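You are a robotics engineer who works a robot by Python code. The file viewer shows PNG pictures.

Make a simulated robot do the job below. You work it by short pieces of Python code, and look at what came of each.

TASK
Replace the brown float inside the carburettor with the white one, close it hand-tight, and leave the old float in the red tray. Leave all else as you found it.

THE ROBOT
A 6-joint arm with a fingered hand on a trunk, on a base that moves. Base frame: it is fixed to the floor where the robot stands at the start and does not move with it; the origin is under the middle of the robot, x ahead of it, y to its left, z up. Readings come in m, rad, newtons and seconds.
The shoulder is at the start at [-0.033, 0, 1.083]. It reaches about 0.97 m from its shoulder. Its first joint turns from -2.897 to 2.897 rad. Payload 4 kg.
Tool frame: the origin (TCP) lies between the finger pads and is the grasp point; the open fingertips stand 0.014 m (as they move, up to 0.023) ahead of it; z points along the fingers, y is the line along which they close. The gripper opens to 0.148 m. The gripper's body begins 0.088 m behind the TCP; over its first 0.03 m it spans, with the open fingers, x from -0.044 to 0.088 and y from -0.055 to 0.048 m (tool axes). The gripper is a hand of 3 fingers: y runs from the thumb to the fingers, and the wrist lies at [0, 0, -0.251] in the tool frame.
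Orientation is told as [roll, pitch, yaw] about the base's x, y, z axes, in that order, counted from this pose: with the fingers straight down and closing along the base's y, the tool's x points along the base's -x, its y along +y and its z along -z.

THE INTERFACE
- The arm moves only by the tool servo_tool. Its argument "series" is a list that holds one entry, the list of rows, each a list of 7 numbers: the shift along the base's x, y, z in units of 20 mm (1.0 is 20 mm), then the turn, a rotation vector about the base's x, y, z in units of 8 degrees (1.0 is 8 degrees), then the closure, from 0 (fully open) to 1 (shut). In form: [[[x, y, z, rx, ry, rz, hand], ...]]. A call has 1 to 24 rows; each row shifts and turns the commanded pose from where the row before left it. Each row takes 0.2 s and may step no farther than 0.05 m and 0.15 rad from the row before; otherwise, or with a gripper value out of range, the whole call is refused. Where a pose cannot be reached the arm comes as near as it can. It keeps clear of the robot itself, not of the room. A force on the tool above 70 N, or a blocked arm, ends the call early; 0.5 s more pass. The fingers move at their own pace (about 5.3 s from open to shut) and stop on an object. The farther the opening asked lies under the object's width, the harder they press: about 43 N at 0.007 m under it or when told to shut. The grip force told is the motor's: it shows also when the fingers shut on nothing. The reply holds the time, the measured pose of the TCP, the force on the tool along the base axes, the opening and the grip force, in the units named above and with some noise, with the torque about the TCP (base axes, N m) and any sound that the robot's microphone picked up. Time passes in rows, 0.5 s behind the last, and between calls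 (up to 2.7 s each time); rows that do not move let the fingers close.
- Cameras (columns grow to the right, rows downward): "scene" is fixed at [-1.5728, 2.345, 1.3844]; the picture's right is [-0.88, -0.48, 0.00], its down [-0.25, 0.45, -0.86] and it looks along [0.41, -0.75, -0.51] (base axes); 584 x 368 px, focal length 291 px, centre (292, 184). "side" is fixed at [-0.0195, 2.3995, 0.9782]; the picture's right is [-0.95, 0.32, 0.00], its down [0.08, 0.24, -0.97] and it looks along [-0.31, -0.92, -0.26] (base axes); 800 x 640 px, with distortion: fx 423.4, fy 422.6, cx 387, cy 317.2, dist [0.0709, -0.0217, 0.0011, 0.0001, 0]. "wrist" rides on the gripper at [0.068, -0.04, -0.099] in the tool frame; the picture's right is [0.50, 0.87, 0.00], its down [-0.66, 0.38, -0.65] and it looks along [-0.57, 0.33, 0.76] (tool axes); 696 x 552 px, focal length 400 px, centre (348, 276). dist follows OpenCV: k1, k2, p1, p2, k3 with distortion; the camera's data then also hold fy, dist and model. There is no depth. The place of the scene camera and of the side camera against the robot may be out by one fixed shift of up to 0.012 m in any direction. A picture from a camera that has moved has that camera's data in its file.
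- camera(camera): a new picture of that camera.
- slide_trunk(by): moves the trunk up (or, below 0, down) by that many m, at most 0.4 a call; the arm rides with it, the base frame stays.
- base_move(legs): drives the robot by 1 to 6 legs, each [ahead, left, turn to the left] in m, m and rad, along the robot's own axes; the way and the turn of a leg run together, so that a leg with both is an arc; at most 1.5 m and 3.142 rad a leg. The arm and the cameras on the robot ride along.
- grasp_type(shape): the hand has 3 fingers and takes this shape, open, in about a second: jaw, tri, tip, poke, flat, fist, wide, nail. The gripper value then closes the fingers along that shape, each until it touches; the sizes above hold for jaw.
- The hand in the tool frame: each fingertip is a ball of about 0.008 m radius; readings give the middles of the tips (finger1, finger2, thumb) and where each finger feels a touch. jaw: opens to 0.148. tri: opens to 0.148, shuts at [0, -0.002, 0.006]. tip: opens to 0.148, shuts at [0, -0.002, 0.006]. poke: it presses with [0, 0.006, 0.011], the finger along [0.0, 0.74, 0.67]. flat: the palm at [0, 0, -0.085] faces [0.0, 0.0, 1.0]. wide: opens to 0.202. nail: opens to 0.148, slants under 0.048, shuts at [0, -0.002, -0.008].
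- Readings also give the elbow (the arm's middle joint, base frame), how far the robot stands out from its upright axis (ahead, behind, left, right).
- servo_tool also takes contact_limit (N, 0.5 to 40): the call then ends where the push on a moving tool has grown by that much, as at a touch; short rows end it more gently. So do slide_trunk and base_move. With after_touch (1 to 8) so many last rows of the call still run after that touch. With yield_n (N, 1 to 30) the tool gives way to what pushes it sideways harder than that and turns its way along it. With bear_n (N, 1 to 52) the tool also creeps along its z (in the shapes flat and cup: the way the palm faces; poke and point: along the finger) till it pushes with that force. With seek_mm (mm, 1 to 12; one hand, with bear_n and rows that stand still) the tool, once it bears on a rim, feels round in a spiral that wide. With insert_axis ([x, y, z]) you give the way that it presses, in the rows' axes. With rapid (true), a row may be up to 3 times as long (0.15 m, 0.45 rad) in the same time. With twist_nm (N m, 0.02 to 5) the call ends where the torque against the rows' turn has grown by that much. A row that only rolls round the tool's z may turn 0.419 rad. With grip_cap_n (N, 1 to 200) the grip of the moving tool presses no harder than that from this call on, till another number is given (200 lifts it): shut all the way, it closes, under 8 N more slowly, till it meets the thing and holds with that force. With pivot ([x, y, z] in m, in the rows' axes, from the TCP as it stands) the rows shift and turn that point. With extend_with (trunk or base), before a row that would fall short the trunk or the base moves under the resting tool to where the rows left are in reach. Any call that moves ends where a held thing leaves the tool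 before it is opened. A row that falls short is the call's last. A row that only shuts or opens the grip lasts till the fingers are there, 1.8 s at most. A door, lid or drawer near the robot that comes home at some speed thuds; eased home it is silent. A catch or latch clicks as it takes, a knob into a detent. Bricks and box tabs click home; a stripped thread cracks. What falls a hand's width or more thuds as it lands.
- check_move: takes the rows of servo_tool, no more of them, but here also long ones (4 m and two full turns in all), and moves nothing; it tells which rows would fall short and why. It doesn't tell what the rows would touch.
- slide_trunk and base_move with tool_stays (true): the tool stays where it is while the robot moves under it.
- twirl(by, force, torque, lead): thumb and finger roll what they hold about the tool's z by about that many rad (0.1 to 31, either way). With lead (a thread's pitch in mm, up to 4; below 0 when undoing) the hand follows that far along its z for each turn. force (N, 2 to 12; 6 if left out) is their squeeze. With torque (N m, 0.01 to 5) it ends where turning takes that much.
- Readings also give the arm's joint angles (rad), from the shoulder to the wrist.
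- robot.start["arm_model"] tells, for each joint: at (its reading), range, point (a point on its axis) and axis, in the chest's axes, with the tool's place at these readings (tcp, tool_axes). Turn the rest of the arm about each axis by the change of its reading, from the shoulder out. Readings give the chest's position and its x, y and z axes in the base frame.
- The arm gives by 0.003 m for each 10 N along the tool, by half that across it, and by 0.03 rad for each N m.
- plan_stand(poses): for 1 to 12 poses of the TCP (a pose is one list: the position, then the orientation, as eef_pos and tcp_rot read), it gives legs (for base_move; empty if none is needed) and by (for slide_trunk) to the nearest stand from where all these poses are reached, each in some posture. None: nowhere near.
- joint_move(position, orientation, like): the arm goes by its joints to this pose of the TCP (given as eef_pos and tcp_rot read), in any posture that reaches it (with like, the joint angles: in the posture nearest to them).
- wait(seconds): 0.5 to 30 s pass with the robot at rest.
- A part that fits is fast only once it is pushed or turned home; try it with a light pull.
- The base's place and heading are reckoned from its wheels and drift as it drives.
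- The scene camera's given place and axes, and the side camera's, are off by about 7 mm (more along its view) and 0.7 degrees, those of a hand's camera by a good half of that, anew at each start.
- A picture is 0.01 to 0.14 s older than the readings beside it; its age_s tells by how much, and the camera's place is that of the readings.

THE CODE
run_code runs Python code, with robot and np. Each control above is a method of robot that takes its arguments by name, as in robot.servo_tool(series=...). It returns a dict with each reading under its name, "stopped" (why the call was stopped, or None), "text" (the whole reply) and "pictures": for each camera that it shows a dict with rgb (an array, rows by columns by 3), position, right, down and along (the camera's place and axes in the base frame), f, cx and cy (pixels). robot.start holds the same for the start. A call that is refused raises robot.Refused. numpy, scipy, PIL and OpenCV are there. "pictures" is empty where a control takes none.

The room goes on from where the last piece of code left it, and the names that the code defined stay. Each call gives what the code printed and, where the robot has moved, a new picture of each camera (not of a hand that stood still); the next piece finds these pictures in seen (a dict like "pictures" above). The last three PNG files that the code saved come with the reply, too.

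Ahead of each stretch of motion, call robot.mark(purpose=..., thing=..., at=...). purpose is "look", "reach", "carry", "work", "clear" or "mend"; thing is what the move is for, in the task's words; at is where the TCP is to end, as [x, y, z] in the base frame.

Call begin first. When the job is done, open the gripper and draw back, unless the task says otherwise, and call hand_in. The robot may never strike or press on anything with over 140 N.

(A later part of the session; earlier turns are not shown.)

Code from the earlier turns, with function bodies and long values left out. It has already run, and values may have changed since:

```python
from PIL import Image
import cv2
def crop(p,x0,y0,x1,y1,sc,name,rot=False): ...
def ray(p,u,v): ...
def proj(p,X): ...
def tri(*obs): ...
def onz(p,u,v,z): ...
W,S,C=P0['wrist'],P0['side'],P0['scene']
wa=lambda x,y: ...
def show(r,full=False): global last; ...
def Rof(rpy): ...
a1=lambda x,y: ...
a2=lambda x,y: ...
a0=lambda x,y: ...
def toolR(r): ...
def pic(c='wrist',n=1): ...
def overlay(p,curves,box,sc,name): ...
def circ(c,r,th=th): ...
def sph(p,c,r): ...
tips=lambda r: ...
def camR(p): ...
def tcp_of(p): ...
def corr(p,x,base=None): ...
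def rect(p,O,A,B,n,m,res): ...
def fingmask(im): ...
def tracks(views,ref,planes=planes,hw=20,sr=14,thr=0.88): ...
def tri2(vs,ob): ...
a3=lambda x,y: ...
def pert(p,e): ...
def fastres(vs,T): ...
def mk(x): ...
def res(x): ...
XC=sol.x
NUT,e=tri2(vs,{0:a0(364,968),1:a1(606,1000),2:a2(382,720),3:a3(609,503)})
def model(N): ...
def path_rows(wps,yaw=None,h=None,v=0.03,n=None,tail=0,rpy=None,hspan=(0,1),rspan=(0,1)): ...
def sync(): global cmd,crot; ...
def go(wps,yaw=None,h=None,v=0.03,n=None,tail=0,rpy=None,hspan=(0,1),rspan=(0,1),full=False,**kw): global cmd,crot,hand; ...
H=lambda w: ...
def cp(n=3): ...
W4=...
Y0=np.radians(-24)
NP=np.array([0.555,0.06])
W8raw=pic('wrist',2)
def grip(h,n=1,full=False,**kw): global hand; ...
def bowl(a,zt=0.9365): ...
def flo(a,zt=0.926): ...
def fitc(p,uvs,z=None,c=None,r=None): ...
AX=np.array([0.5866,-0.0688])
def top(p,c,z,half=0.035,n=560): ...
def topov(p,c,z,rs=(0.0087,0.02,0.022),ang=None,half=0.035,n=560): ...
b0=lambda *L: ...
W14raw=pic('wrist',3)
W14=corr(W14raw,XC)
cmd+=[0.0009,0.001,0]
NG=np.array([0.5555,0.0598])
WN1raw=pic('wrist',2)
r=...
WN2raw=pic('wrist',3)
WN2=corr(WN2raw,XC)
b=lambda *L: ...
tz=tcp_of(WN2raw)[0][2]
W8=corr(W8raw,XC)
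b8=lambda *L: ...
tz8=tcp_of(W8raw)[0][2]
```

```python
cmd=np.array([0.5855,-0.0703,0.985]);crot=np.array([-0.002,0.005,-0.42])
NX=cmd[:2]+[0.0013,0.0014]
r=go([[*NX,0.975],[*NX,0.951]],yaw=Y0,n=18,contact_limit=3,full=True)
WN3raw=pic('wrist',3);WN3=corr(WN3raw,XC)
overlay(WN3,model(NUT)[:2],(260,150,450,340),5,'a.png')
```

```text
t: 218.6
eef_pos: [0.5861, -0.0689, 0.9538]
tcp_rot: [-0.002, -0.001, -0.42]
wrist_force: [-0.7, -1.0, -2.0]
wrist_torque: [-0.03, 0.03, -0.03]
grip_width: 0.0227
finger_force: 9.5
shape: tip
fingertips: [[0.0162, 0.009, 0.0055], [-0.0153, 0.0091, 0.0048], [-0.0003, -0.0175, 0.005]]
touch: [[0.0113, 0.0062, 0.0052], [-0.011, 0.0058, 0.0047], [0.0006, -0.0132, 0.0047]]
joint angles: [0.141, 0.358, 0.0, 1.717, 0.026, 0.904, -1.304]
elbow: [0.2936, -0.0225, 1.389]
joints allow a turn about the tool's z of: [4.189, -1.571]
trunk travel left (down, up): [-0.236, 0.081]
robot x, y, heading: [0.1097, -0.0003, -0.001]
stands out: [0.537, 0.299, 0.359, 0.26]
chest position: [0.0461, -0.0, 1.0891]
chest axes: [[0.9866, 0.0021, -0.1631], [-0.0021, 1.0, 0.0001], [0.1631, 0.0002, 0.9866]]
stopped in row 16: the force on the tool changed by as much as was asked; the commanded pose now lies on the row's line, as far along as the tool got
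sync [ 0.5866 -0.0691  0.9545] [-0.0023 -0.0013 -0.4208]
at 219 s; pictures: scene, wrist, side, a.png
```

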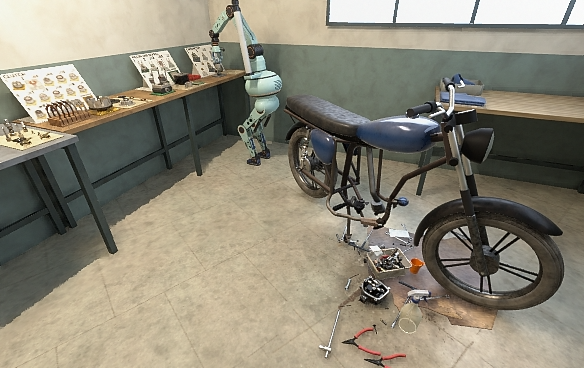

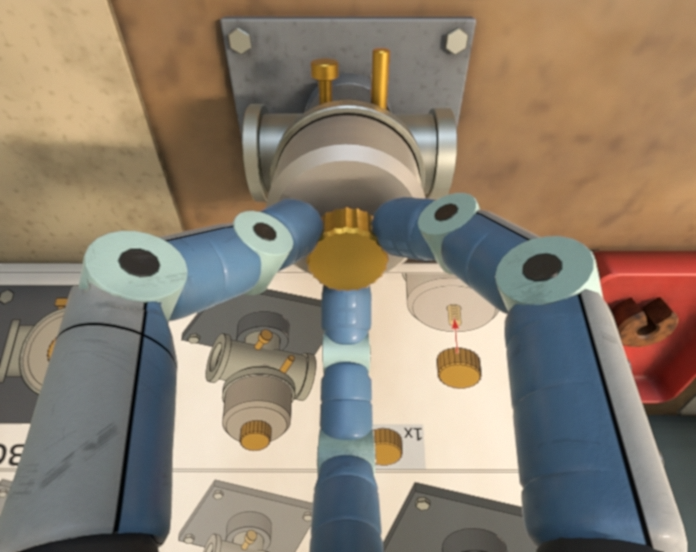

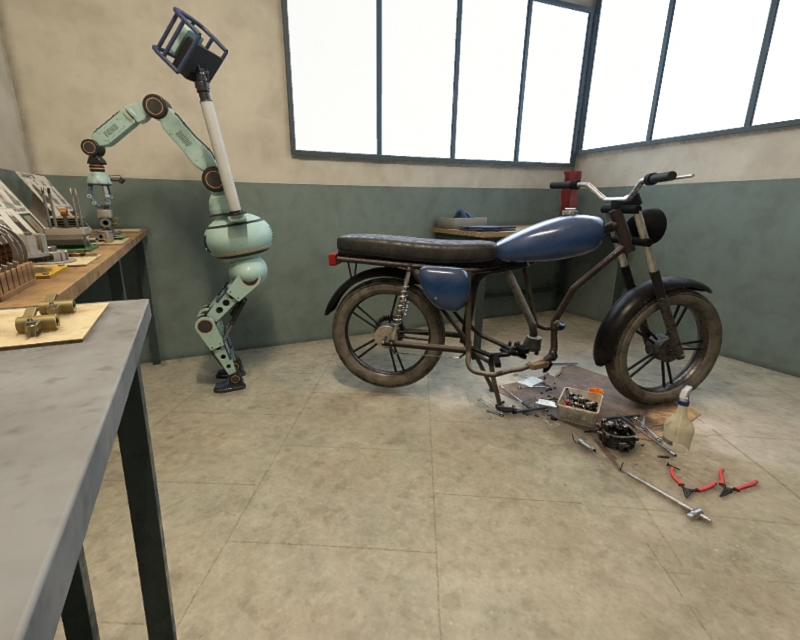

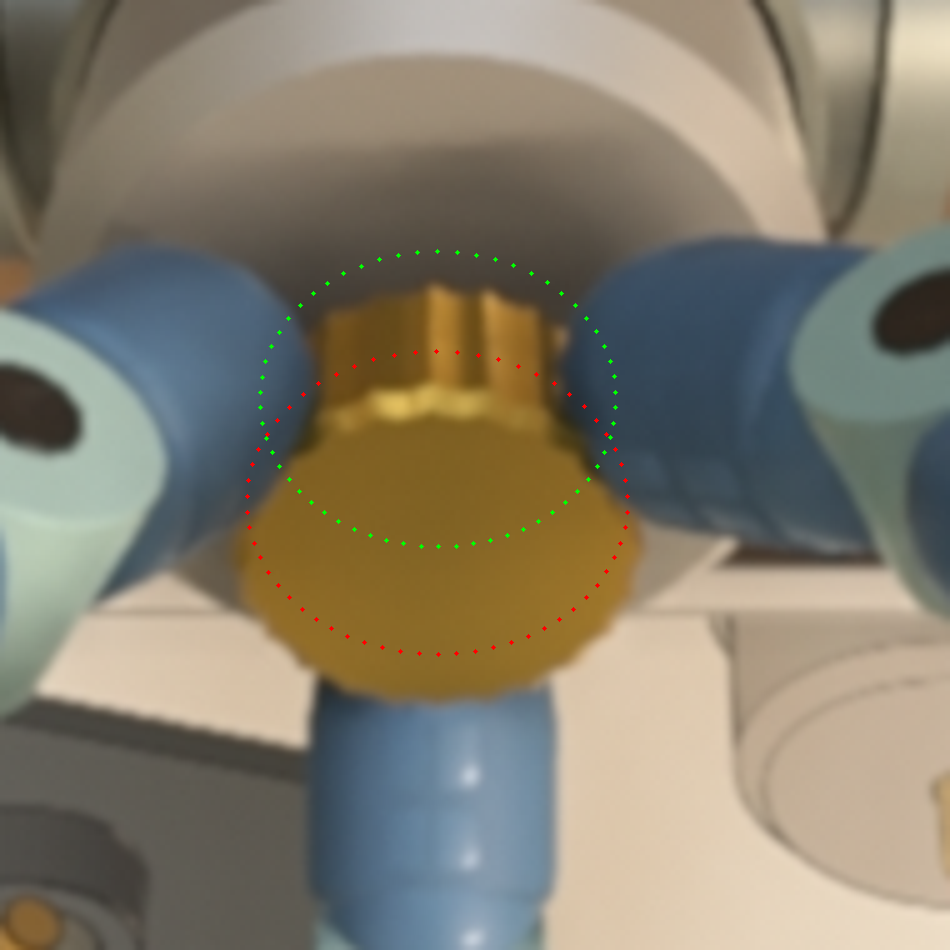

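```python
robot.mark(purpose='work',thing='brass nut on the carburettor',at=[*AX,0.951])
r=show(robot.twirl(by=31,force=10,lead=1.0,torque=0.25),True);sync()
WN4raw=pic('wrist',3);WN4=corr(WN4raw,XC)
overlay(WN4,model(NUT)[:2],(260,150,450,340),5,'a.png')
```

```text
t: 277.5
eef_pos: [0.5861, -0.0684, 0.9492]
tcp_rot: [0.003, -0.012, 2.029]
wrist_force: [0.5, 0.4, 0.2]
mean force: [0.39, 0.05, 0.28]
wrist_torque: [-0.01, -0.02, -0.02]
grip_width: 0.0312
finger_force: 0.1
shape: tip
fingertips: [[0.02, 0.0102, 0.0056], [-0.0189, 0.0107, 0.005], [-0.0002, -0.0232, 0.0057]]
joint angles: [0.147, 0.372, 0.0, 1.714, 0.038, 0.904, 2.517]
elbow: [0.2987, -0.0213, 1.3854]
trunk travel left (down, up): [-0.236, 0.081]
robot x, y, heading: [0.1097, -0.0003, -0.001]
stands out: [0.569, 0.299, 0.359, 0.26]
chest position: [0.046, 0.0001, 1.0891]
chest axes: [[0.9866, 0.002, -0.163], [-0.002, 1.0, 0.0], [0.163, 0.0003, 0.9866]]
fingers rolled: 22.689
strokes: 8
sync [ 0.5863 -0.0691  0.9488] [ 0.0038 -0.0118  2.0285]
at 278 s; pictures: scene, wrist, side, a.png
```

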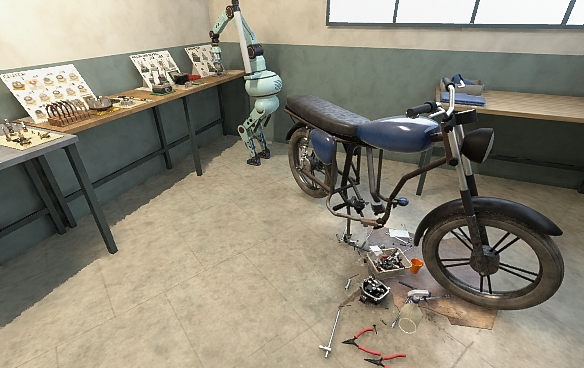

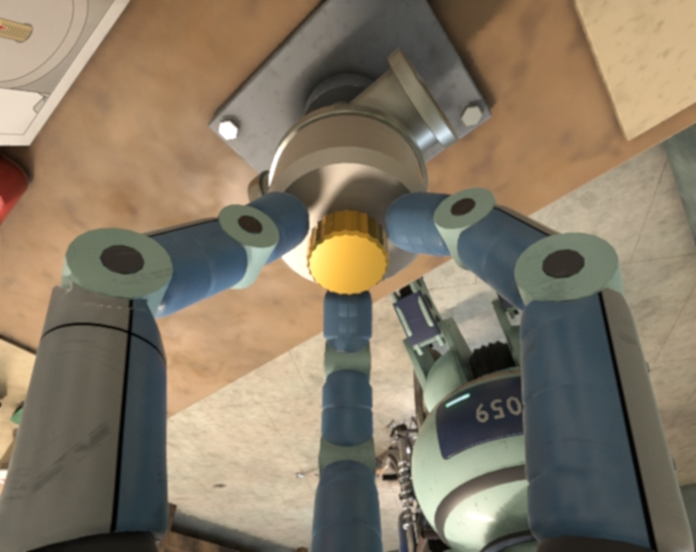

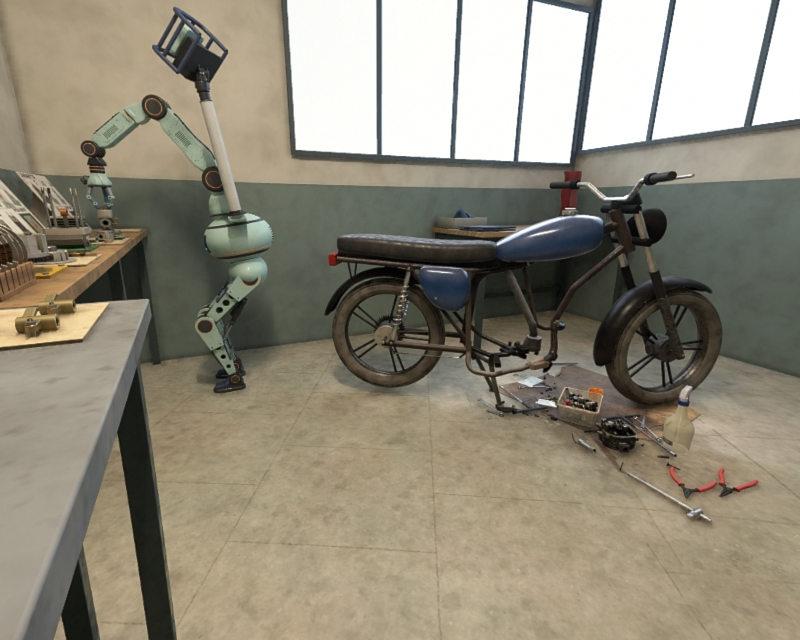

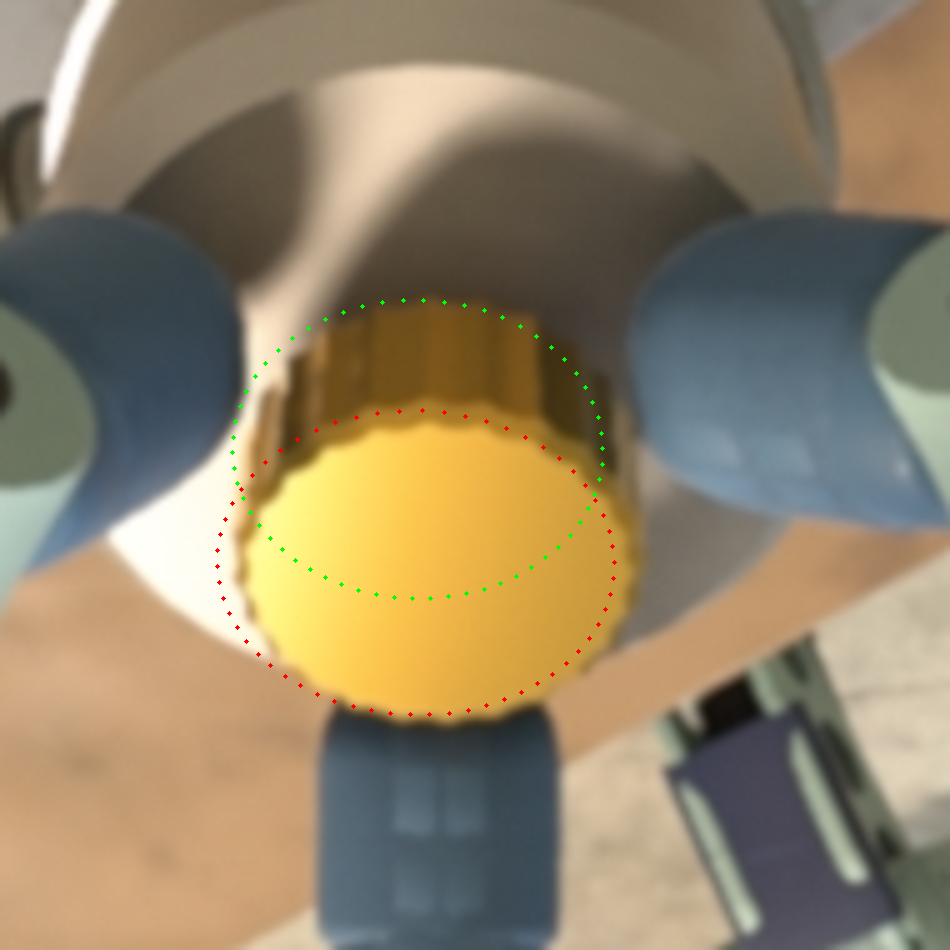

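```python
hand=H(0.0312)
r=go([cmd[0],cmd[1],cmd[2]+0.0028],rpy=[0.002,-0.005,crot[2]],n=2)
r=show(robot.twirl(by=15,force=10,lead=1.0,torque=0.25),True);sync()
WN5raw=pic('wrist',3);WN5=corr(WN5raw,XC)
overlay(WN5,model(NUT)[:2],(260,150,450,340),5,'a.png')
```

```text
{'stopped': None, 'eef_pos': [0.5854, -0.0689, 0.9523], 'tcp_rot': [0.003, -0.003, 2.029], 'wrist_force': [0.1, 0.1, -0.3], 'wrist_torque': [0.0, -0.01, 0.0], 'grip_width': 0.0317, 'finger_force': 0.1}
 err [-0.0009  0.0002  0.0007]
t: 315.3
eef_pos: [0.5892, -0.0691, 0.9513]
tcp_rot: [-0.009, -0.001, 2.956]
wrist_force: [-0.8, 0.1, -0.1]
mean force: [-2.52, 4.79, 6.45]
wrist_torque: [0.0, 0.01, 0.0]
grip_width: 0.0352
finger_force: 0.0
shape: tip
fingertips: [[0.0348, 0.0148, 0.009], [-0.0207, 0.0121, 0.0066], [0.0, -0.0243, 0.0059]]
joint angles: [0.148, 0.375, 0.0, 1.705, 0.044, 0.902, 1.583]
elbow: [0.2979, -0.0241, 1.3832]
trunk travel left (down, up): [-0.236, 0.081]
robot x, y, heading: [0.1098, -0.0003, -0.001]
stands out: [0.581, 0.299, 0.359, 0.26]
chest position: [0.0459, 0.0001, 1.089]
chest axes: [[0.9867, 0.002, -0.1628], [-0.002, 1.0, 0.0], [0.1628, 0.0004, 0.9867]]
fingers rolled: 5.358
strokes: 5
stopped: the twist at the wrist rose to the torque asked for
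sync [ 0.5896 -0.0694  0.9502] [-0.0092 -0.001   2.9565]
at 315 s; pictures: scene, wrist, side, a.png
```

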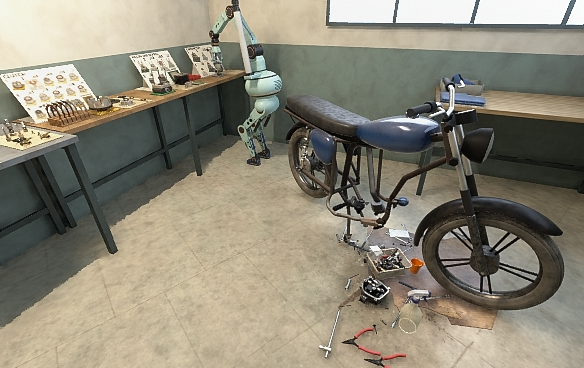

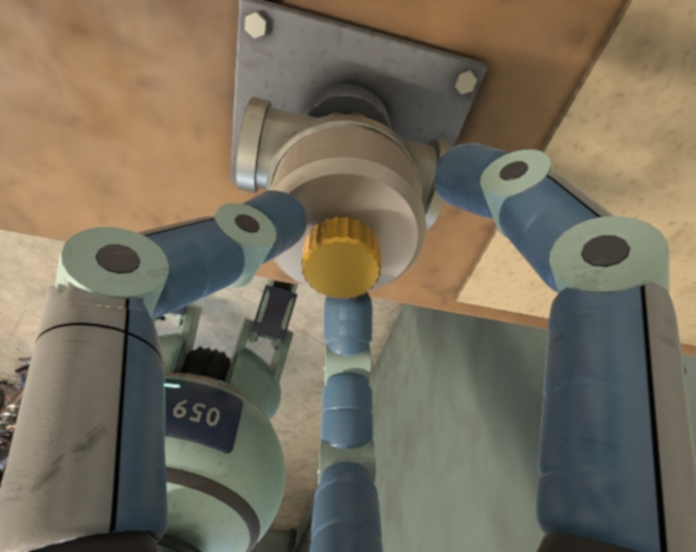

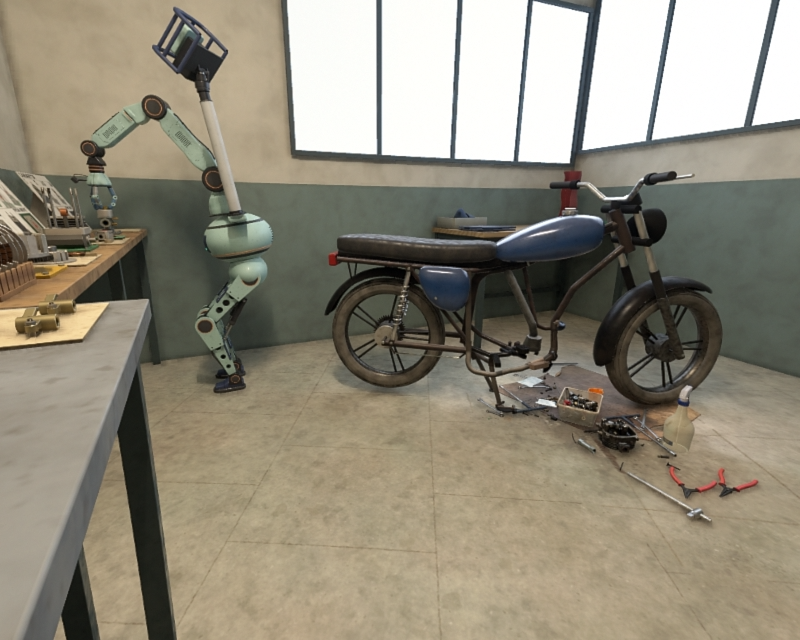

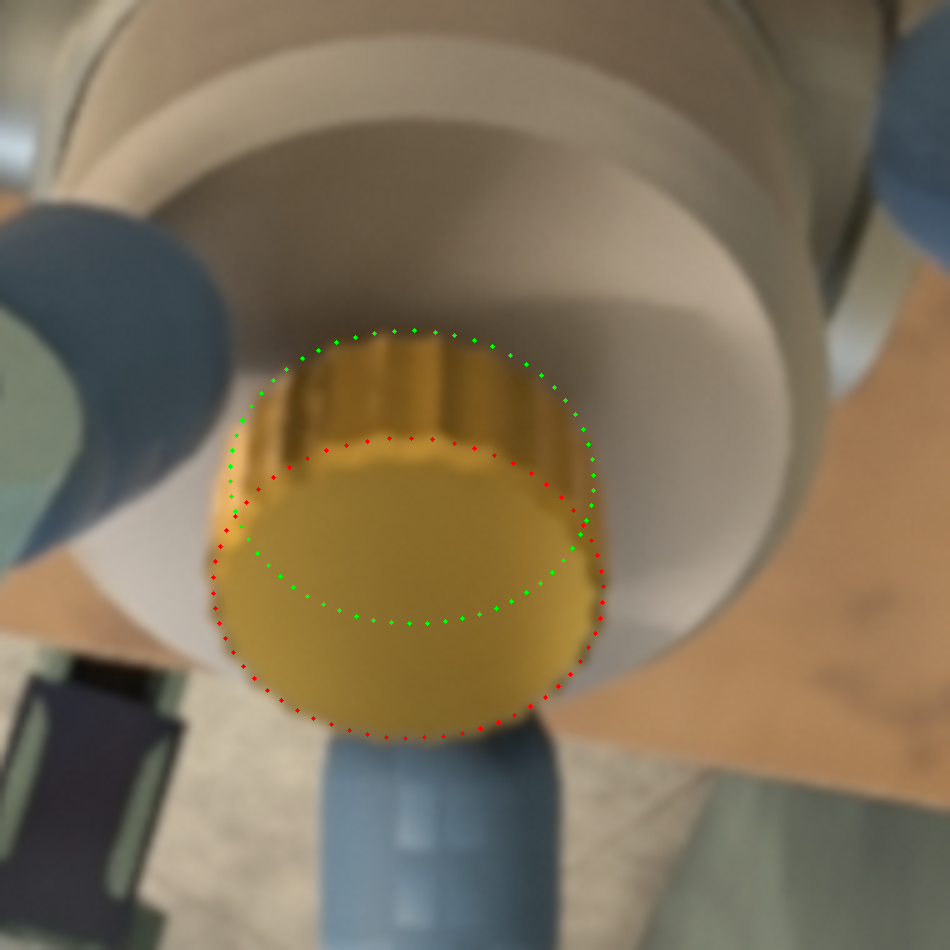

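```python
r=show(robot.wait(seconds=0.5),True)
b=lambda *L:[(260+x/5,150+y/5) for x,y in L]
for nm,p,bp,npts in (('start',W4,b((437,66),(135,200),(735,195),(270,103),(600,100)),b((440,381),(440,692),(238,530),(642,535))),('now',WN5,b((415,117),(150,218),(790,420),(700,232),(690,630),(600,160)),b((408,437),(408,744),(208,580),(608,585)))):
    n_,e=fitc(p,npts,z=0.950);print(nm,n_,e,fitc(p,bp,z=0.9365,r=0.026))
S5=pic('side',8);crop(S5,70,170,140,240,14,'b.png')
```

```text
t: 315.8
eef_pos: [0.5891, -0.0692, 0.9515]
tcp_rot: [-0.01, -0.001, 2.956]
wrist_force: [-0.4, 0.6, 0.2]
mean force: [0.42, 0.57, -0.06]
wrist_torque: [0.02, -0.02, -0.01]
grip_width: 0.0339
finger_force: 0.1
shape: tip
fingertips: [[0.0211, 0.0128, 0.0062], [-0.0207, 0.0121, 0.0066], [0.0, -0.0243, 0.0059]]
joint angles: [0.15, 0.374, 0.0, 1.705, 0.044, 0.902, 1.583]
elbow: [0.2979, -0.0241, 1.3832]
trunk travel left (down, up): [-0.236, 0.081]
robot x, y, heading: [0.1097, -0.0003, -0.001]
stands out: [0.581, 0.299, 0.359, 0.26]
chest position: [0.0459, 0.0001, 1.0891]
chest axes: [[0.9866, 0.002, -0.163], [-0.002, 1.0, 0.0], [0.163, 0.0003, 0.9866]]
start [ 0.5874 -0.0694  0.95    0.0129] 0.00013 (array([ 0.5869, -0.0694,  0.9365,  0.026 ]), 0.00025)
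now [ 0.5869 -0.0691  0.95    0.0128] 2e-05 (array([ 0.5877, -0.0688,  0.9365,  0.026 ]), 0.00085)
at 316 s; pictures: scene, wrist, side, b.png
```

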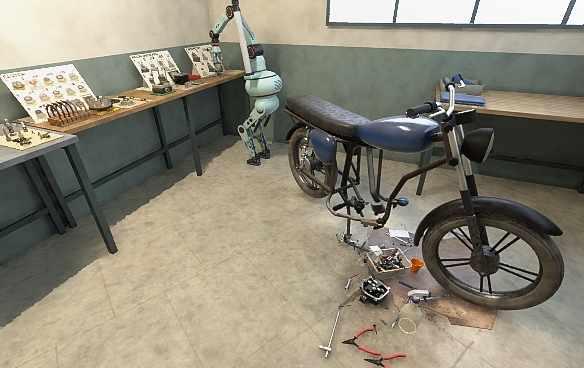

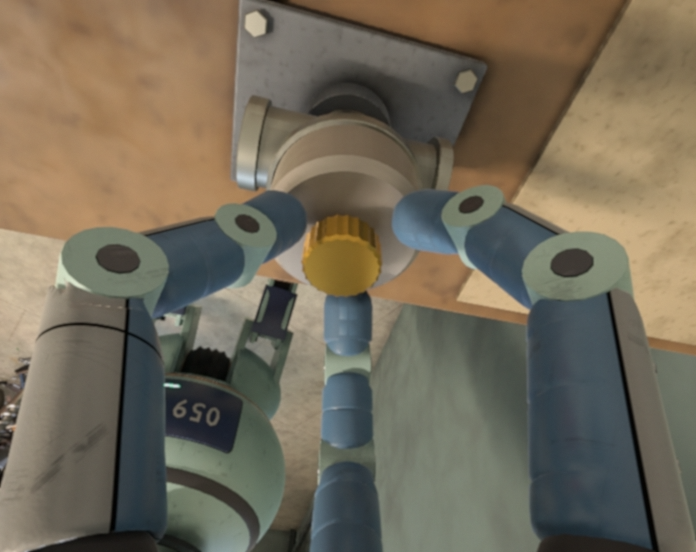

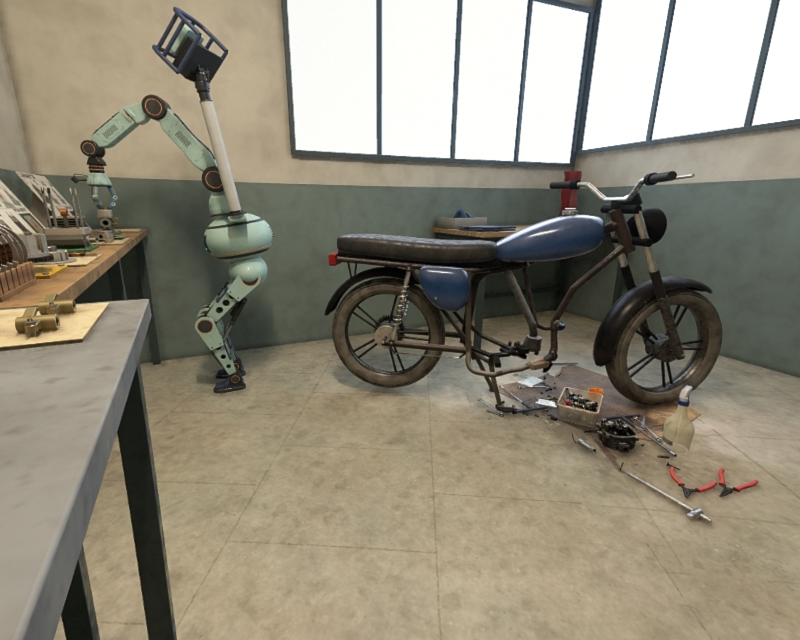

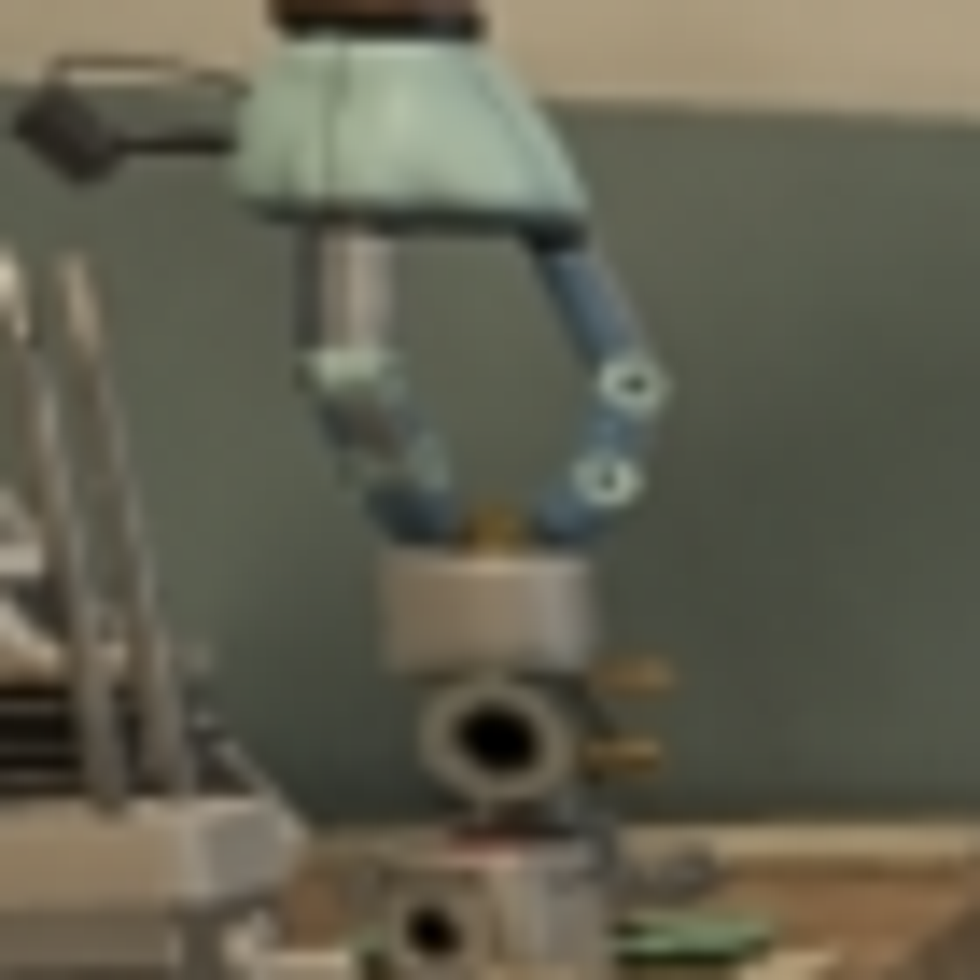

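```python
sync();hand=H(0.034)
robot.mark(purpose='work',thing='brass nut on the carburettor',at=[0.5866,-0.069,0.952])
r=go([0.5866,-0.069,0.952],rpy=[-0.002,0,crot[2]],n=2)
r=grip(1.0,2,full=True,grip_cap_n=14)
Wa=pic('wrist',2)
rows=[[0,0,0,0,0,-0.035/np.radians(8),1.0]]*16
r=show(robot.servo_tool(series=[rows],twist_nm=0.15),True);sync()
Wb=pic('wrist',2)
crop(Wa,260,150,450,340,5,'a.png');crop(Wb,260,150,450,340,5,'b.png')
```

```text
sync [ 0.5895 -0.0695  0.9503] [-0.0099 -0.001   2.9567]
{'stopped': None, 'eef_pos': [0.5859, -0.0693, 0.951], 'tcp_rot': [-0.003, 0.003, 2.958], 'wrist_force': [-0.4, -0.4, -0.7], 'wrist_torque': [0.0, -0.02, -0.01], 'grip_width': 0.0349, 'finger_force': 0.0}
 err [-0.0007 -0.0003 -0.001 ]
t: 317.8
eef_pos: [0.5852, -0.0699, 0.9518]
tcp_rot: [-0.003, 0.003, 2.957]
wrist_force: [-0.3, -1.2, 0.6]
mean force: [-0.16, -0.25, 0.13]
wrist_torque: [0.0, 0.01, -0.01]
grip_width: 0.0223
finger_force: 13.6
shape: tip
fingertips: [[0.0142, 0.0094, 0.0046], [-0.0162, 0.0094, 0.007], [0.0003, -0.0179, 0.0048]]
touch: [[0.0106, 0.0059, 0.0047], [-0.0114, 0.0068, 0.0058], [-0.0017, -0.0127, 0.0046]]
joint angles: [0.145, 0.361, 0.0, 1.723, 0.035, 0.89, 1.593]
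elbow: [0.2959, -0.021, 1.3883]
joints allow a turn about the tool's z of: [1.396, -4.538]
trunk travel left (down, up): [-0.236, 0.081]
robot x, y, heading: [0.1097, -0.0003, -0.001]
stands out: [0.577, 0.299, 0.359, 0.26]
chest position: [0.0461, -0.0, 1.0891]
chest axes: [[0.9866, 0.002, -0.1631], [-0.002, 1.0, 0.0001], [0.1631, 0.0003, 0.9866]]
t: 320.3
eef_pos: [0.5851, -0.0699, 0.9518]
tcp_rot: [-0.007, -0.001, 2.69]
wrist_force: [0.0, -0.2, -0.9]
wrist_torque: [-0.01, -0.01, 0.18]
grip_width: 0.0223
finger_force: 14.1
shape: tip
fingertips: [[0.0158, 0.007, 0.005], [-0.0141, 0.0108, 0.0058], [0.0003, -0.0179, 0.0048]]
touch: [[0.0108, 0.005, 0.0046], [-0.0114, 0.007, 0.0053], [0.001, -0.0127, 0.005]]
joint angles: [0.147, 0.363, 0.0, 1.721, 0.038, 0.895, 1.854]
elbow: [0.2981, -0.0227, 1.3866]
joints allow a turn about the tool's z of: [1.047, -4.887]
trunk travel left (down, up): [-0.236, 0.081]
robot x, y, heading: [0.1097, -0.0003, -0.001]
stands out: [0.584, 0.299, 0.359, 0.26]
chest position: [0.0461, 0.0001, 1.0891]
chest axes: [[0.9866, 0.002, -0.1631], [-0.002, 1.0, 0.0], [0.1631, 0.0003, 0.9866]]
stopped in row 9: the torque grew by the amount asked; the commanded pose is now the measured one
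sync [ 0.5863 -0.0698  0.9513] [-0.0067 -0.0008  2.6915]
at 320 s; pictures: scene, wrist, side, a.png, b.png
```

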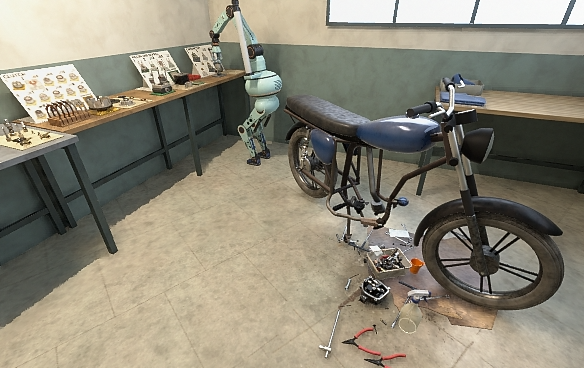

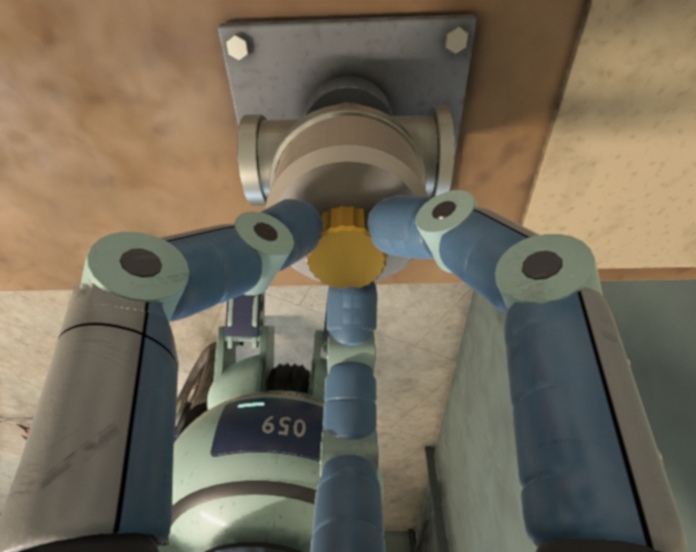

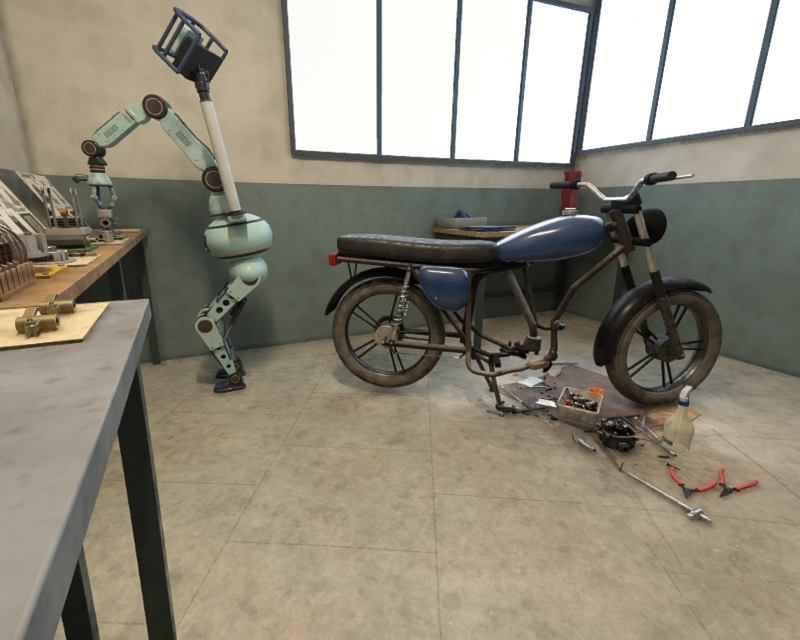

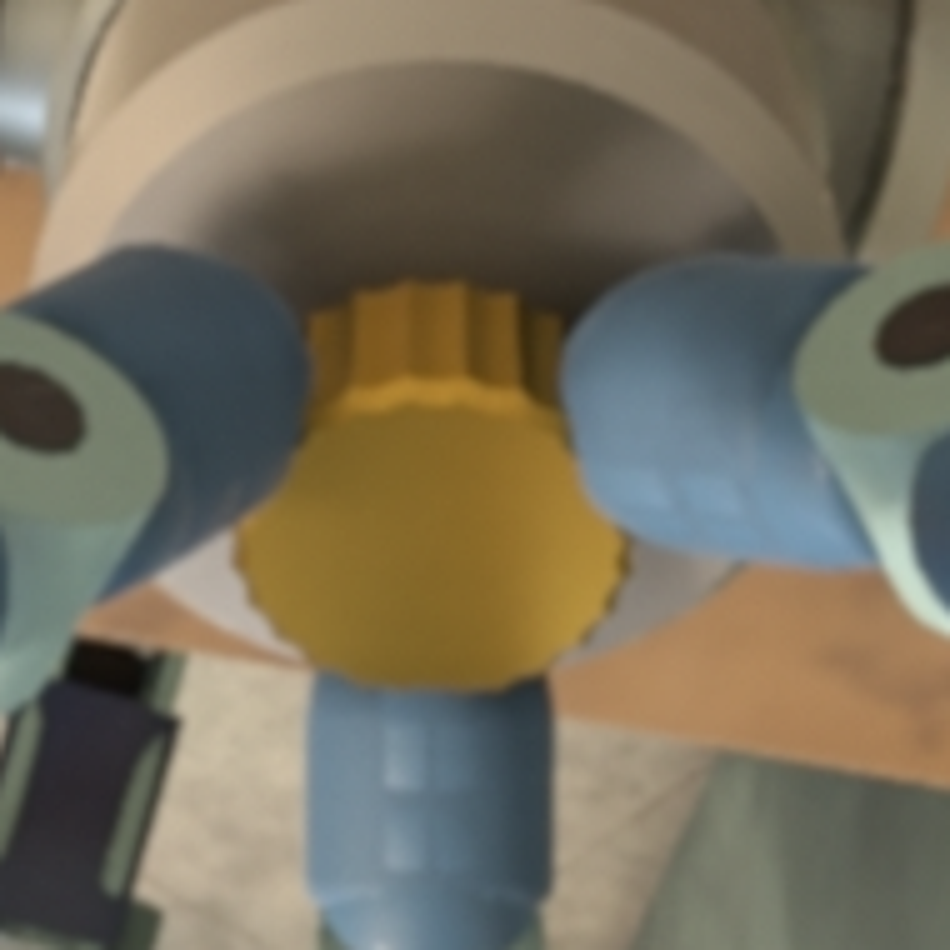

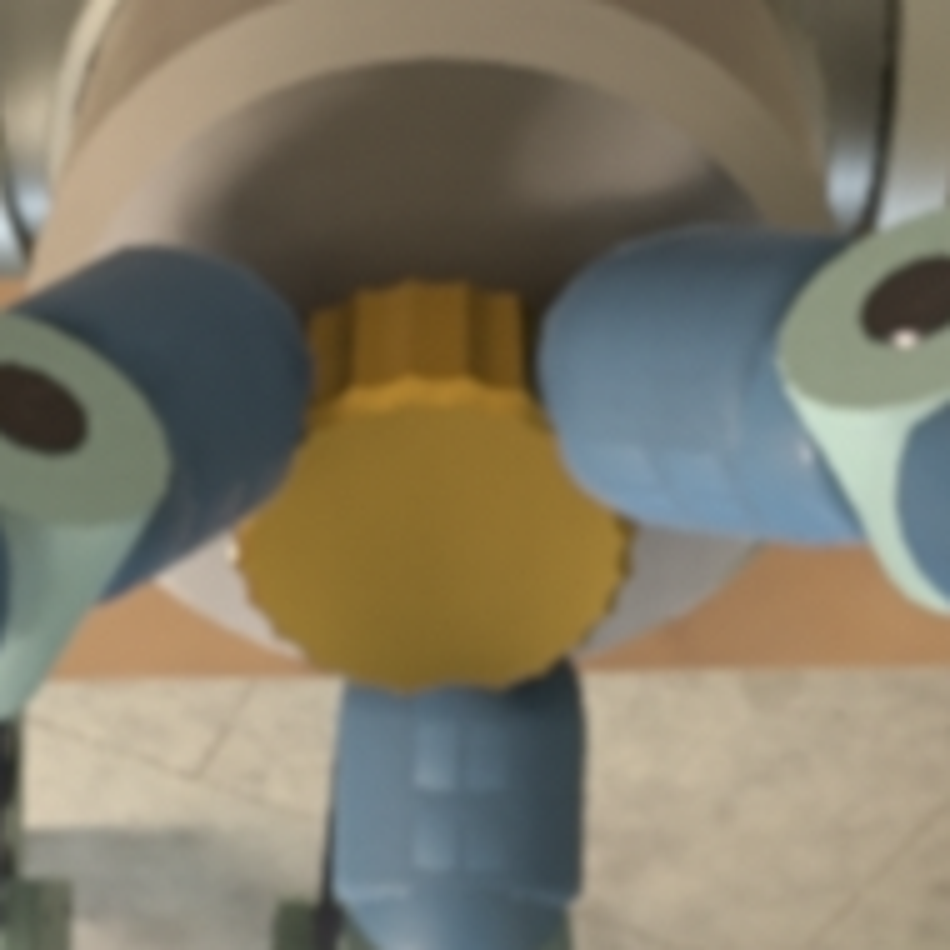

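```python
robot.mark(purpose='clear',thing='carburettor',at=[0.575,-0.069,1.09])
grip(H(0.04))
r=go([[cmd[0],cmd[1],1.0],[0.575,-0.069,1.09]],h=0.0,n=16,full=True,grip_cap_n=200)
WE=pic('wrist',3);crop(WE,260,0,450,190,5,'a.png')
S6=pic('side',8);C6=pic('scene',6)
Image.fromarray(np.hstack([cv2.resize(p['rgb'][185:245,70:140],None,fx=10,fy=10,interpolation=cv2.INTER_CUBIC) for p in (S,S6)])).save('b.png')
Image.fromarray(np.vstack([cv2.resize(p['rgb'][40:105,120:260],None,fx=8,fy=8,interpolation=cv2.INTER_CUBIC) for p in (C,C6)])).save('c.png')
```

```text
{'stopped': None, 'eef_pos': [0.585, -0.0698, 0.952], 'tcp_rot': [-0.004, -0.003, 2.687], 'wrist_force': [0.3, 0.4, -0.9], 'wrist_torque': [0.02, 0.0, -0.01], 'grip_width': 0.0407, 'finger_force': 0.0}
t: 325.0
eef_pos: [0.5743, -0.0692, 1.0897]
tcp_rot: [-0.004, -0.003, 2.687]
wrist_force: [-0.2, 0.1, 0.5]
wrist_torque: [0.0, 0.04, -0.01]
grip_width: 0.1476
finger_force: 0.0
shape: tip
fingertips: [[0.0713, 0.0418, 0.0058], [-0.0706, 0.0408, 0.0058], [0.0004, -0.0821, 0.0059]]
joint angles: [0.157, 0.19, 0.0, 1.564, 0.033, 1.225, 1.862]
elbow: [0.2394, -0.0177, 1.4207]
joints allow a turn about the tool's z of: [1.047, -4.887]
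trunk travel left (down, up): [-0.236, 0.081]
robot x, y, heading: [0.1097, -0.0003, -0.001]
stands out: [0.573, 0.299, 0.359, 0.26]
chest position: [0.046, 0.0001, 1.0891]
chest axes: [[0.9866, 0.002, -0.163], [-0.002, 1.0, 0.0], [0.163, 0.0004, 0.9866]]
 err [-0.0007 -0.0002 -0.0003]
at 325 s; pictures: scene, wrist, side, a.png, b.png, c.png
```

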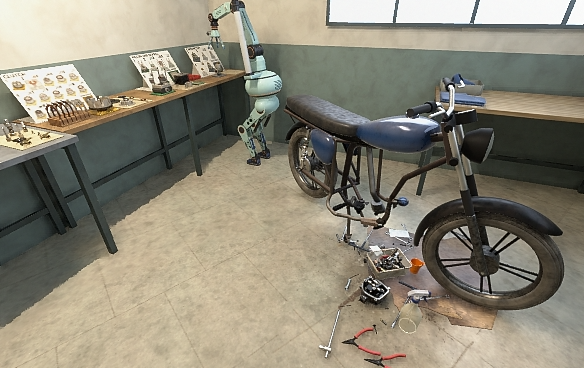

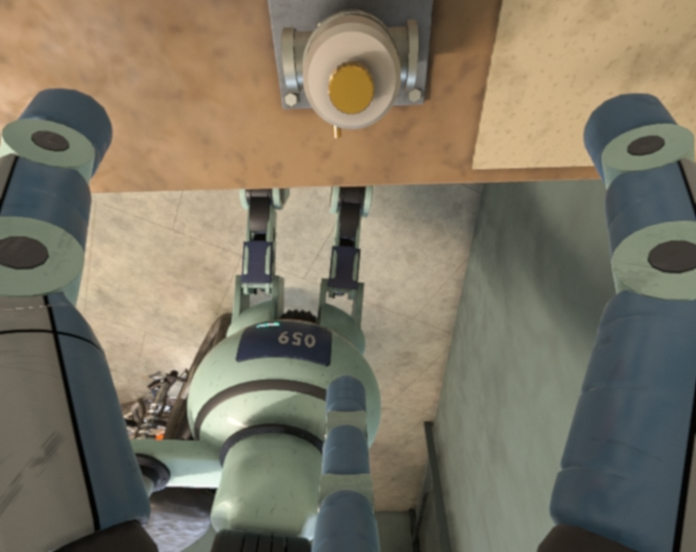

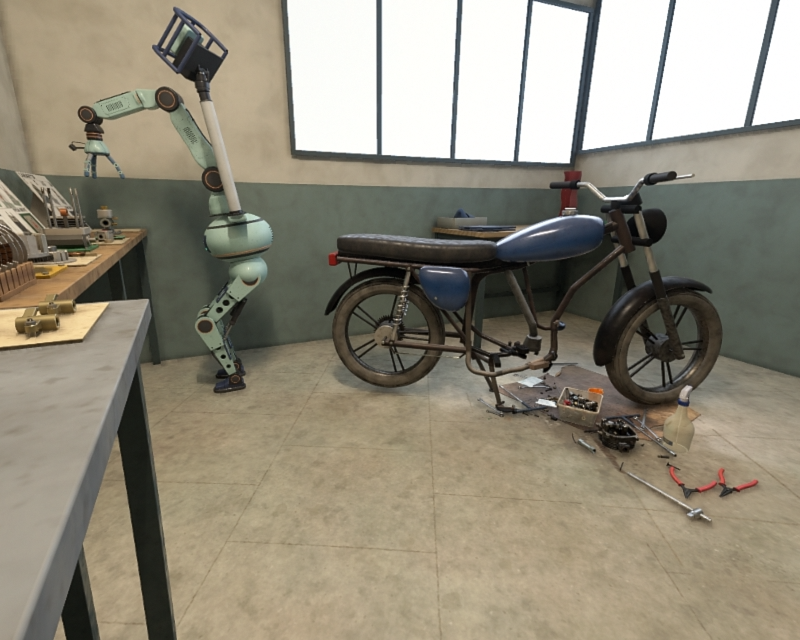

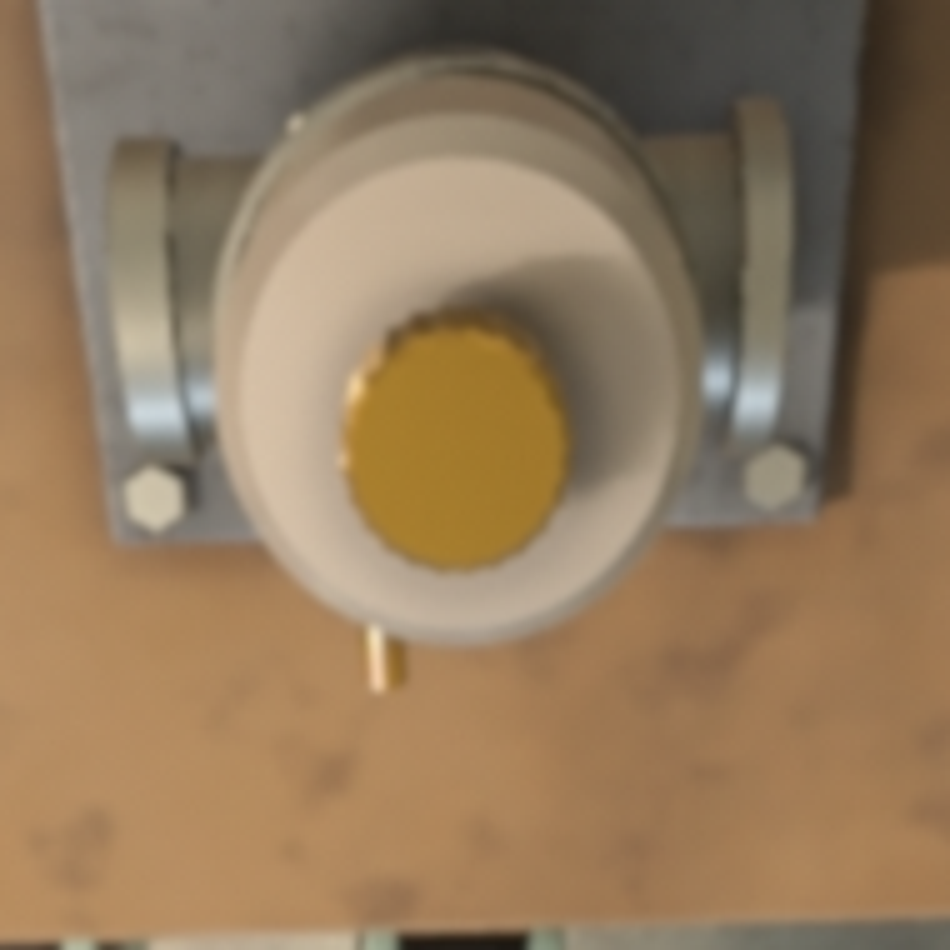

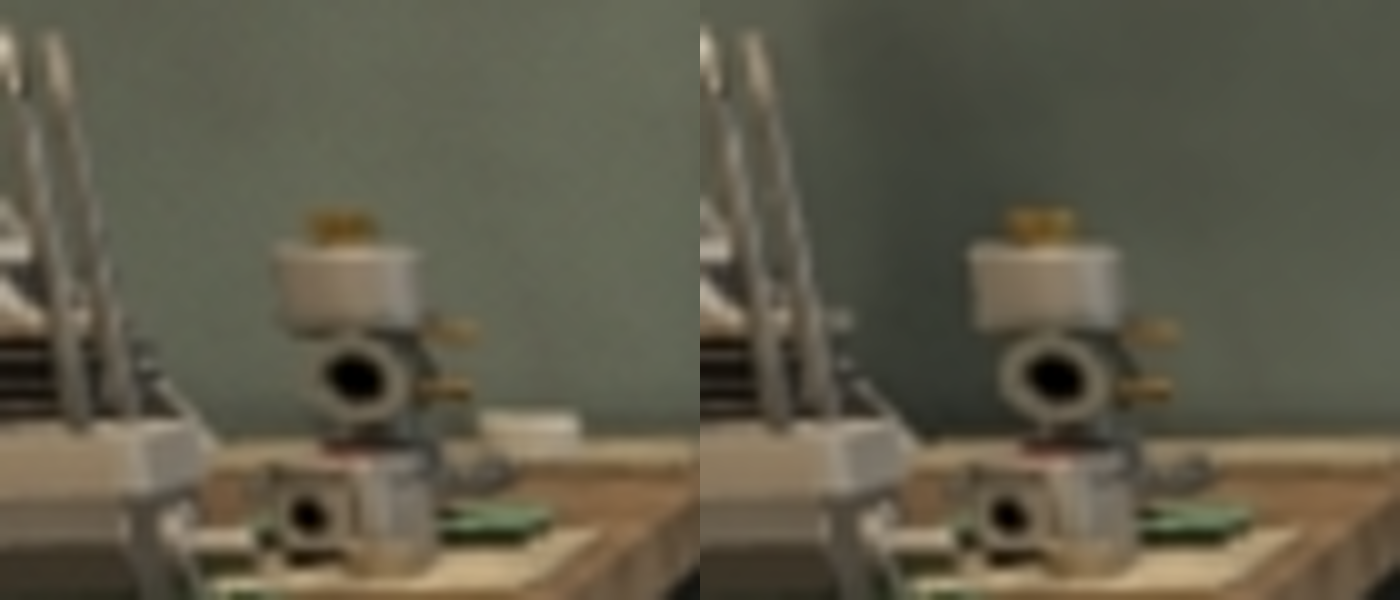

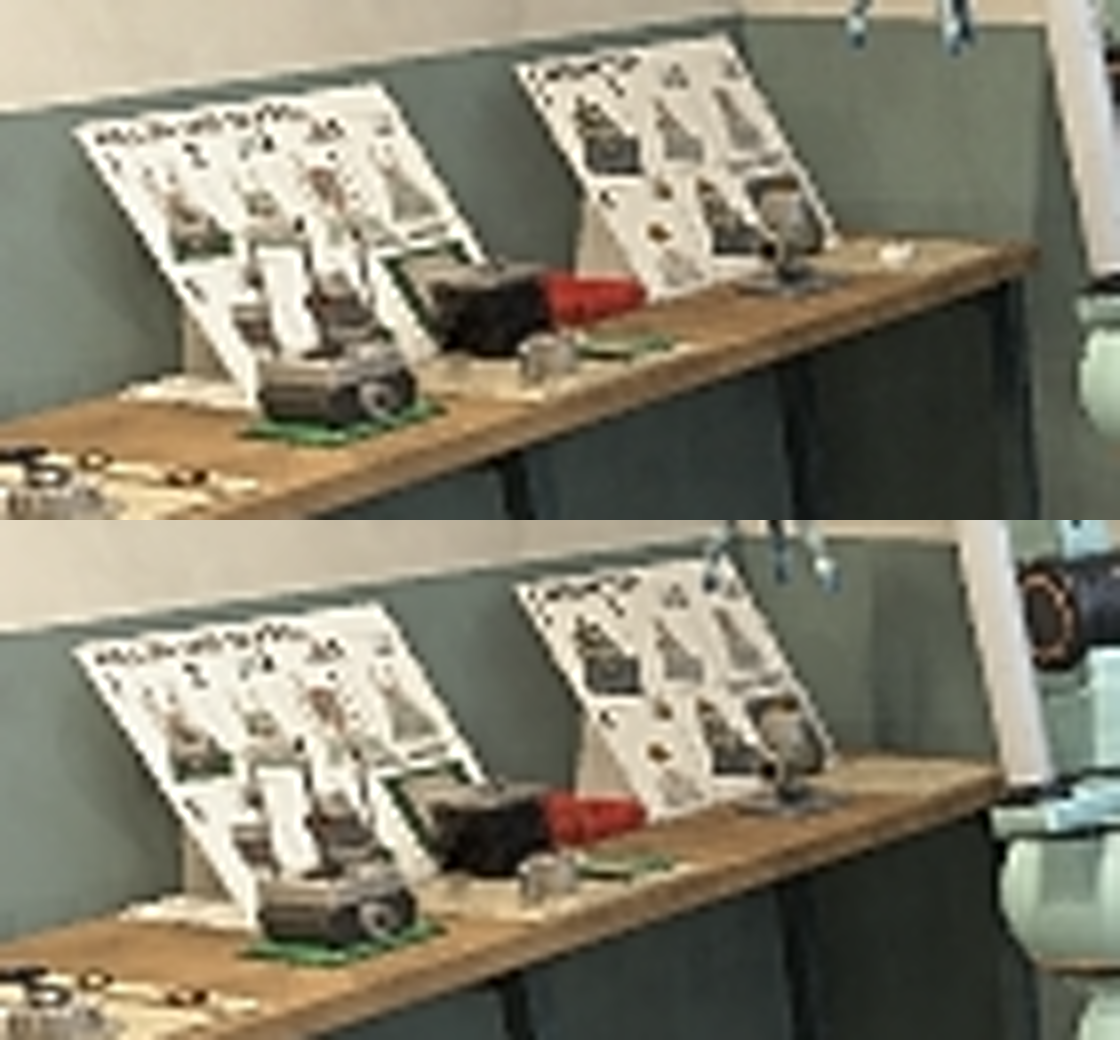

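Request:
hand_in()

```text
Handed in.
```

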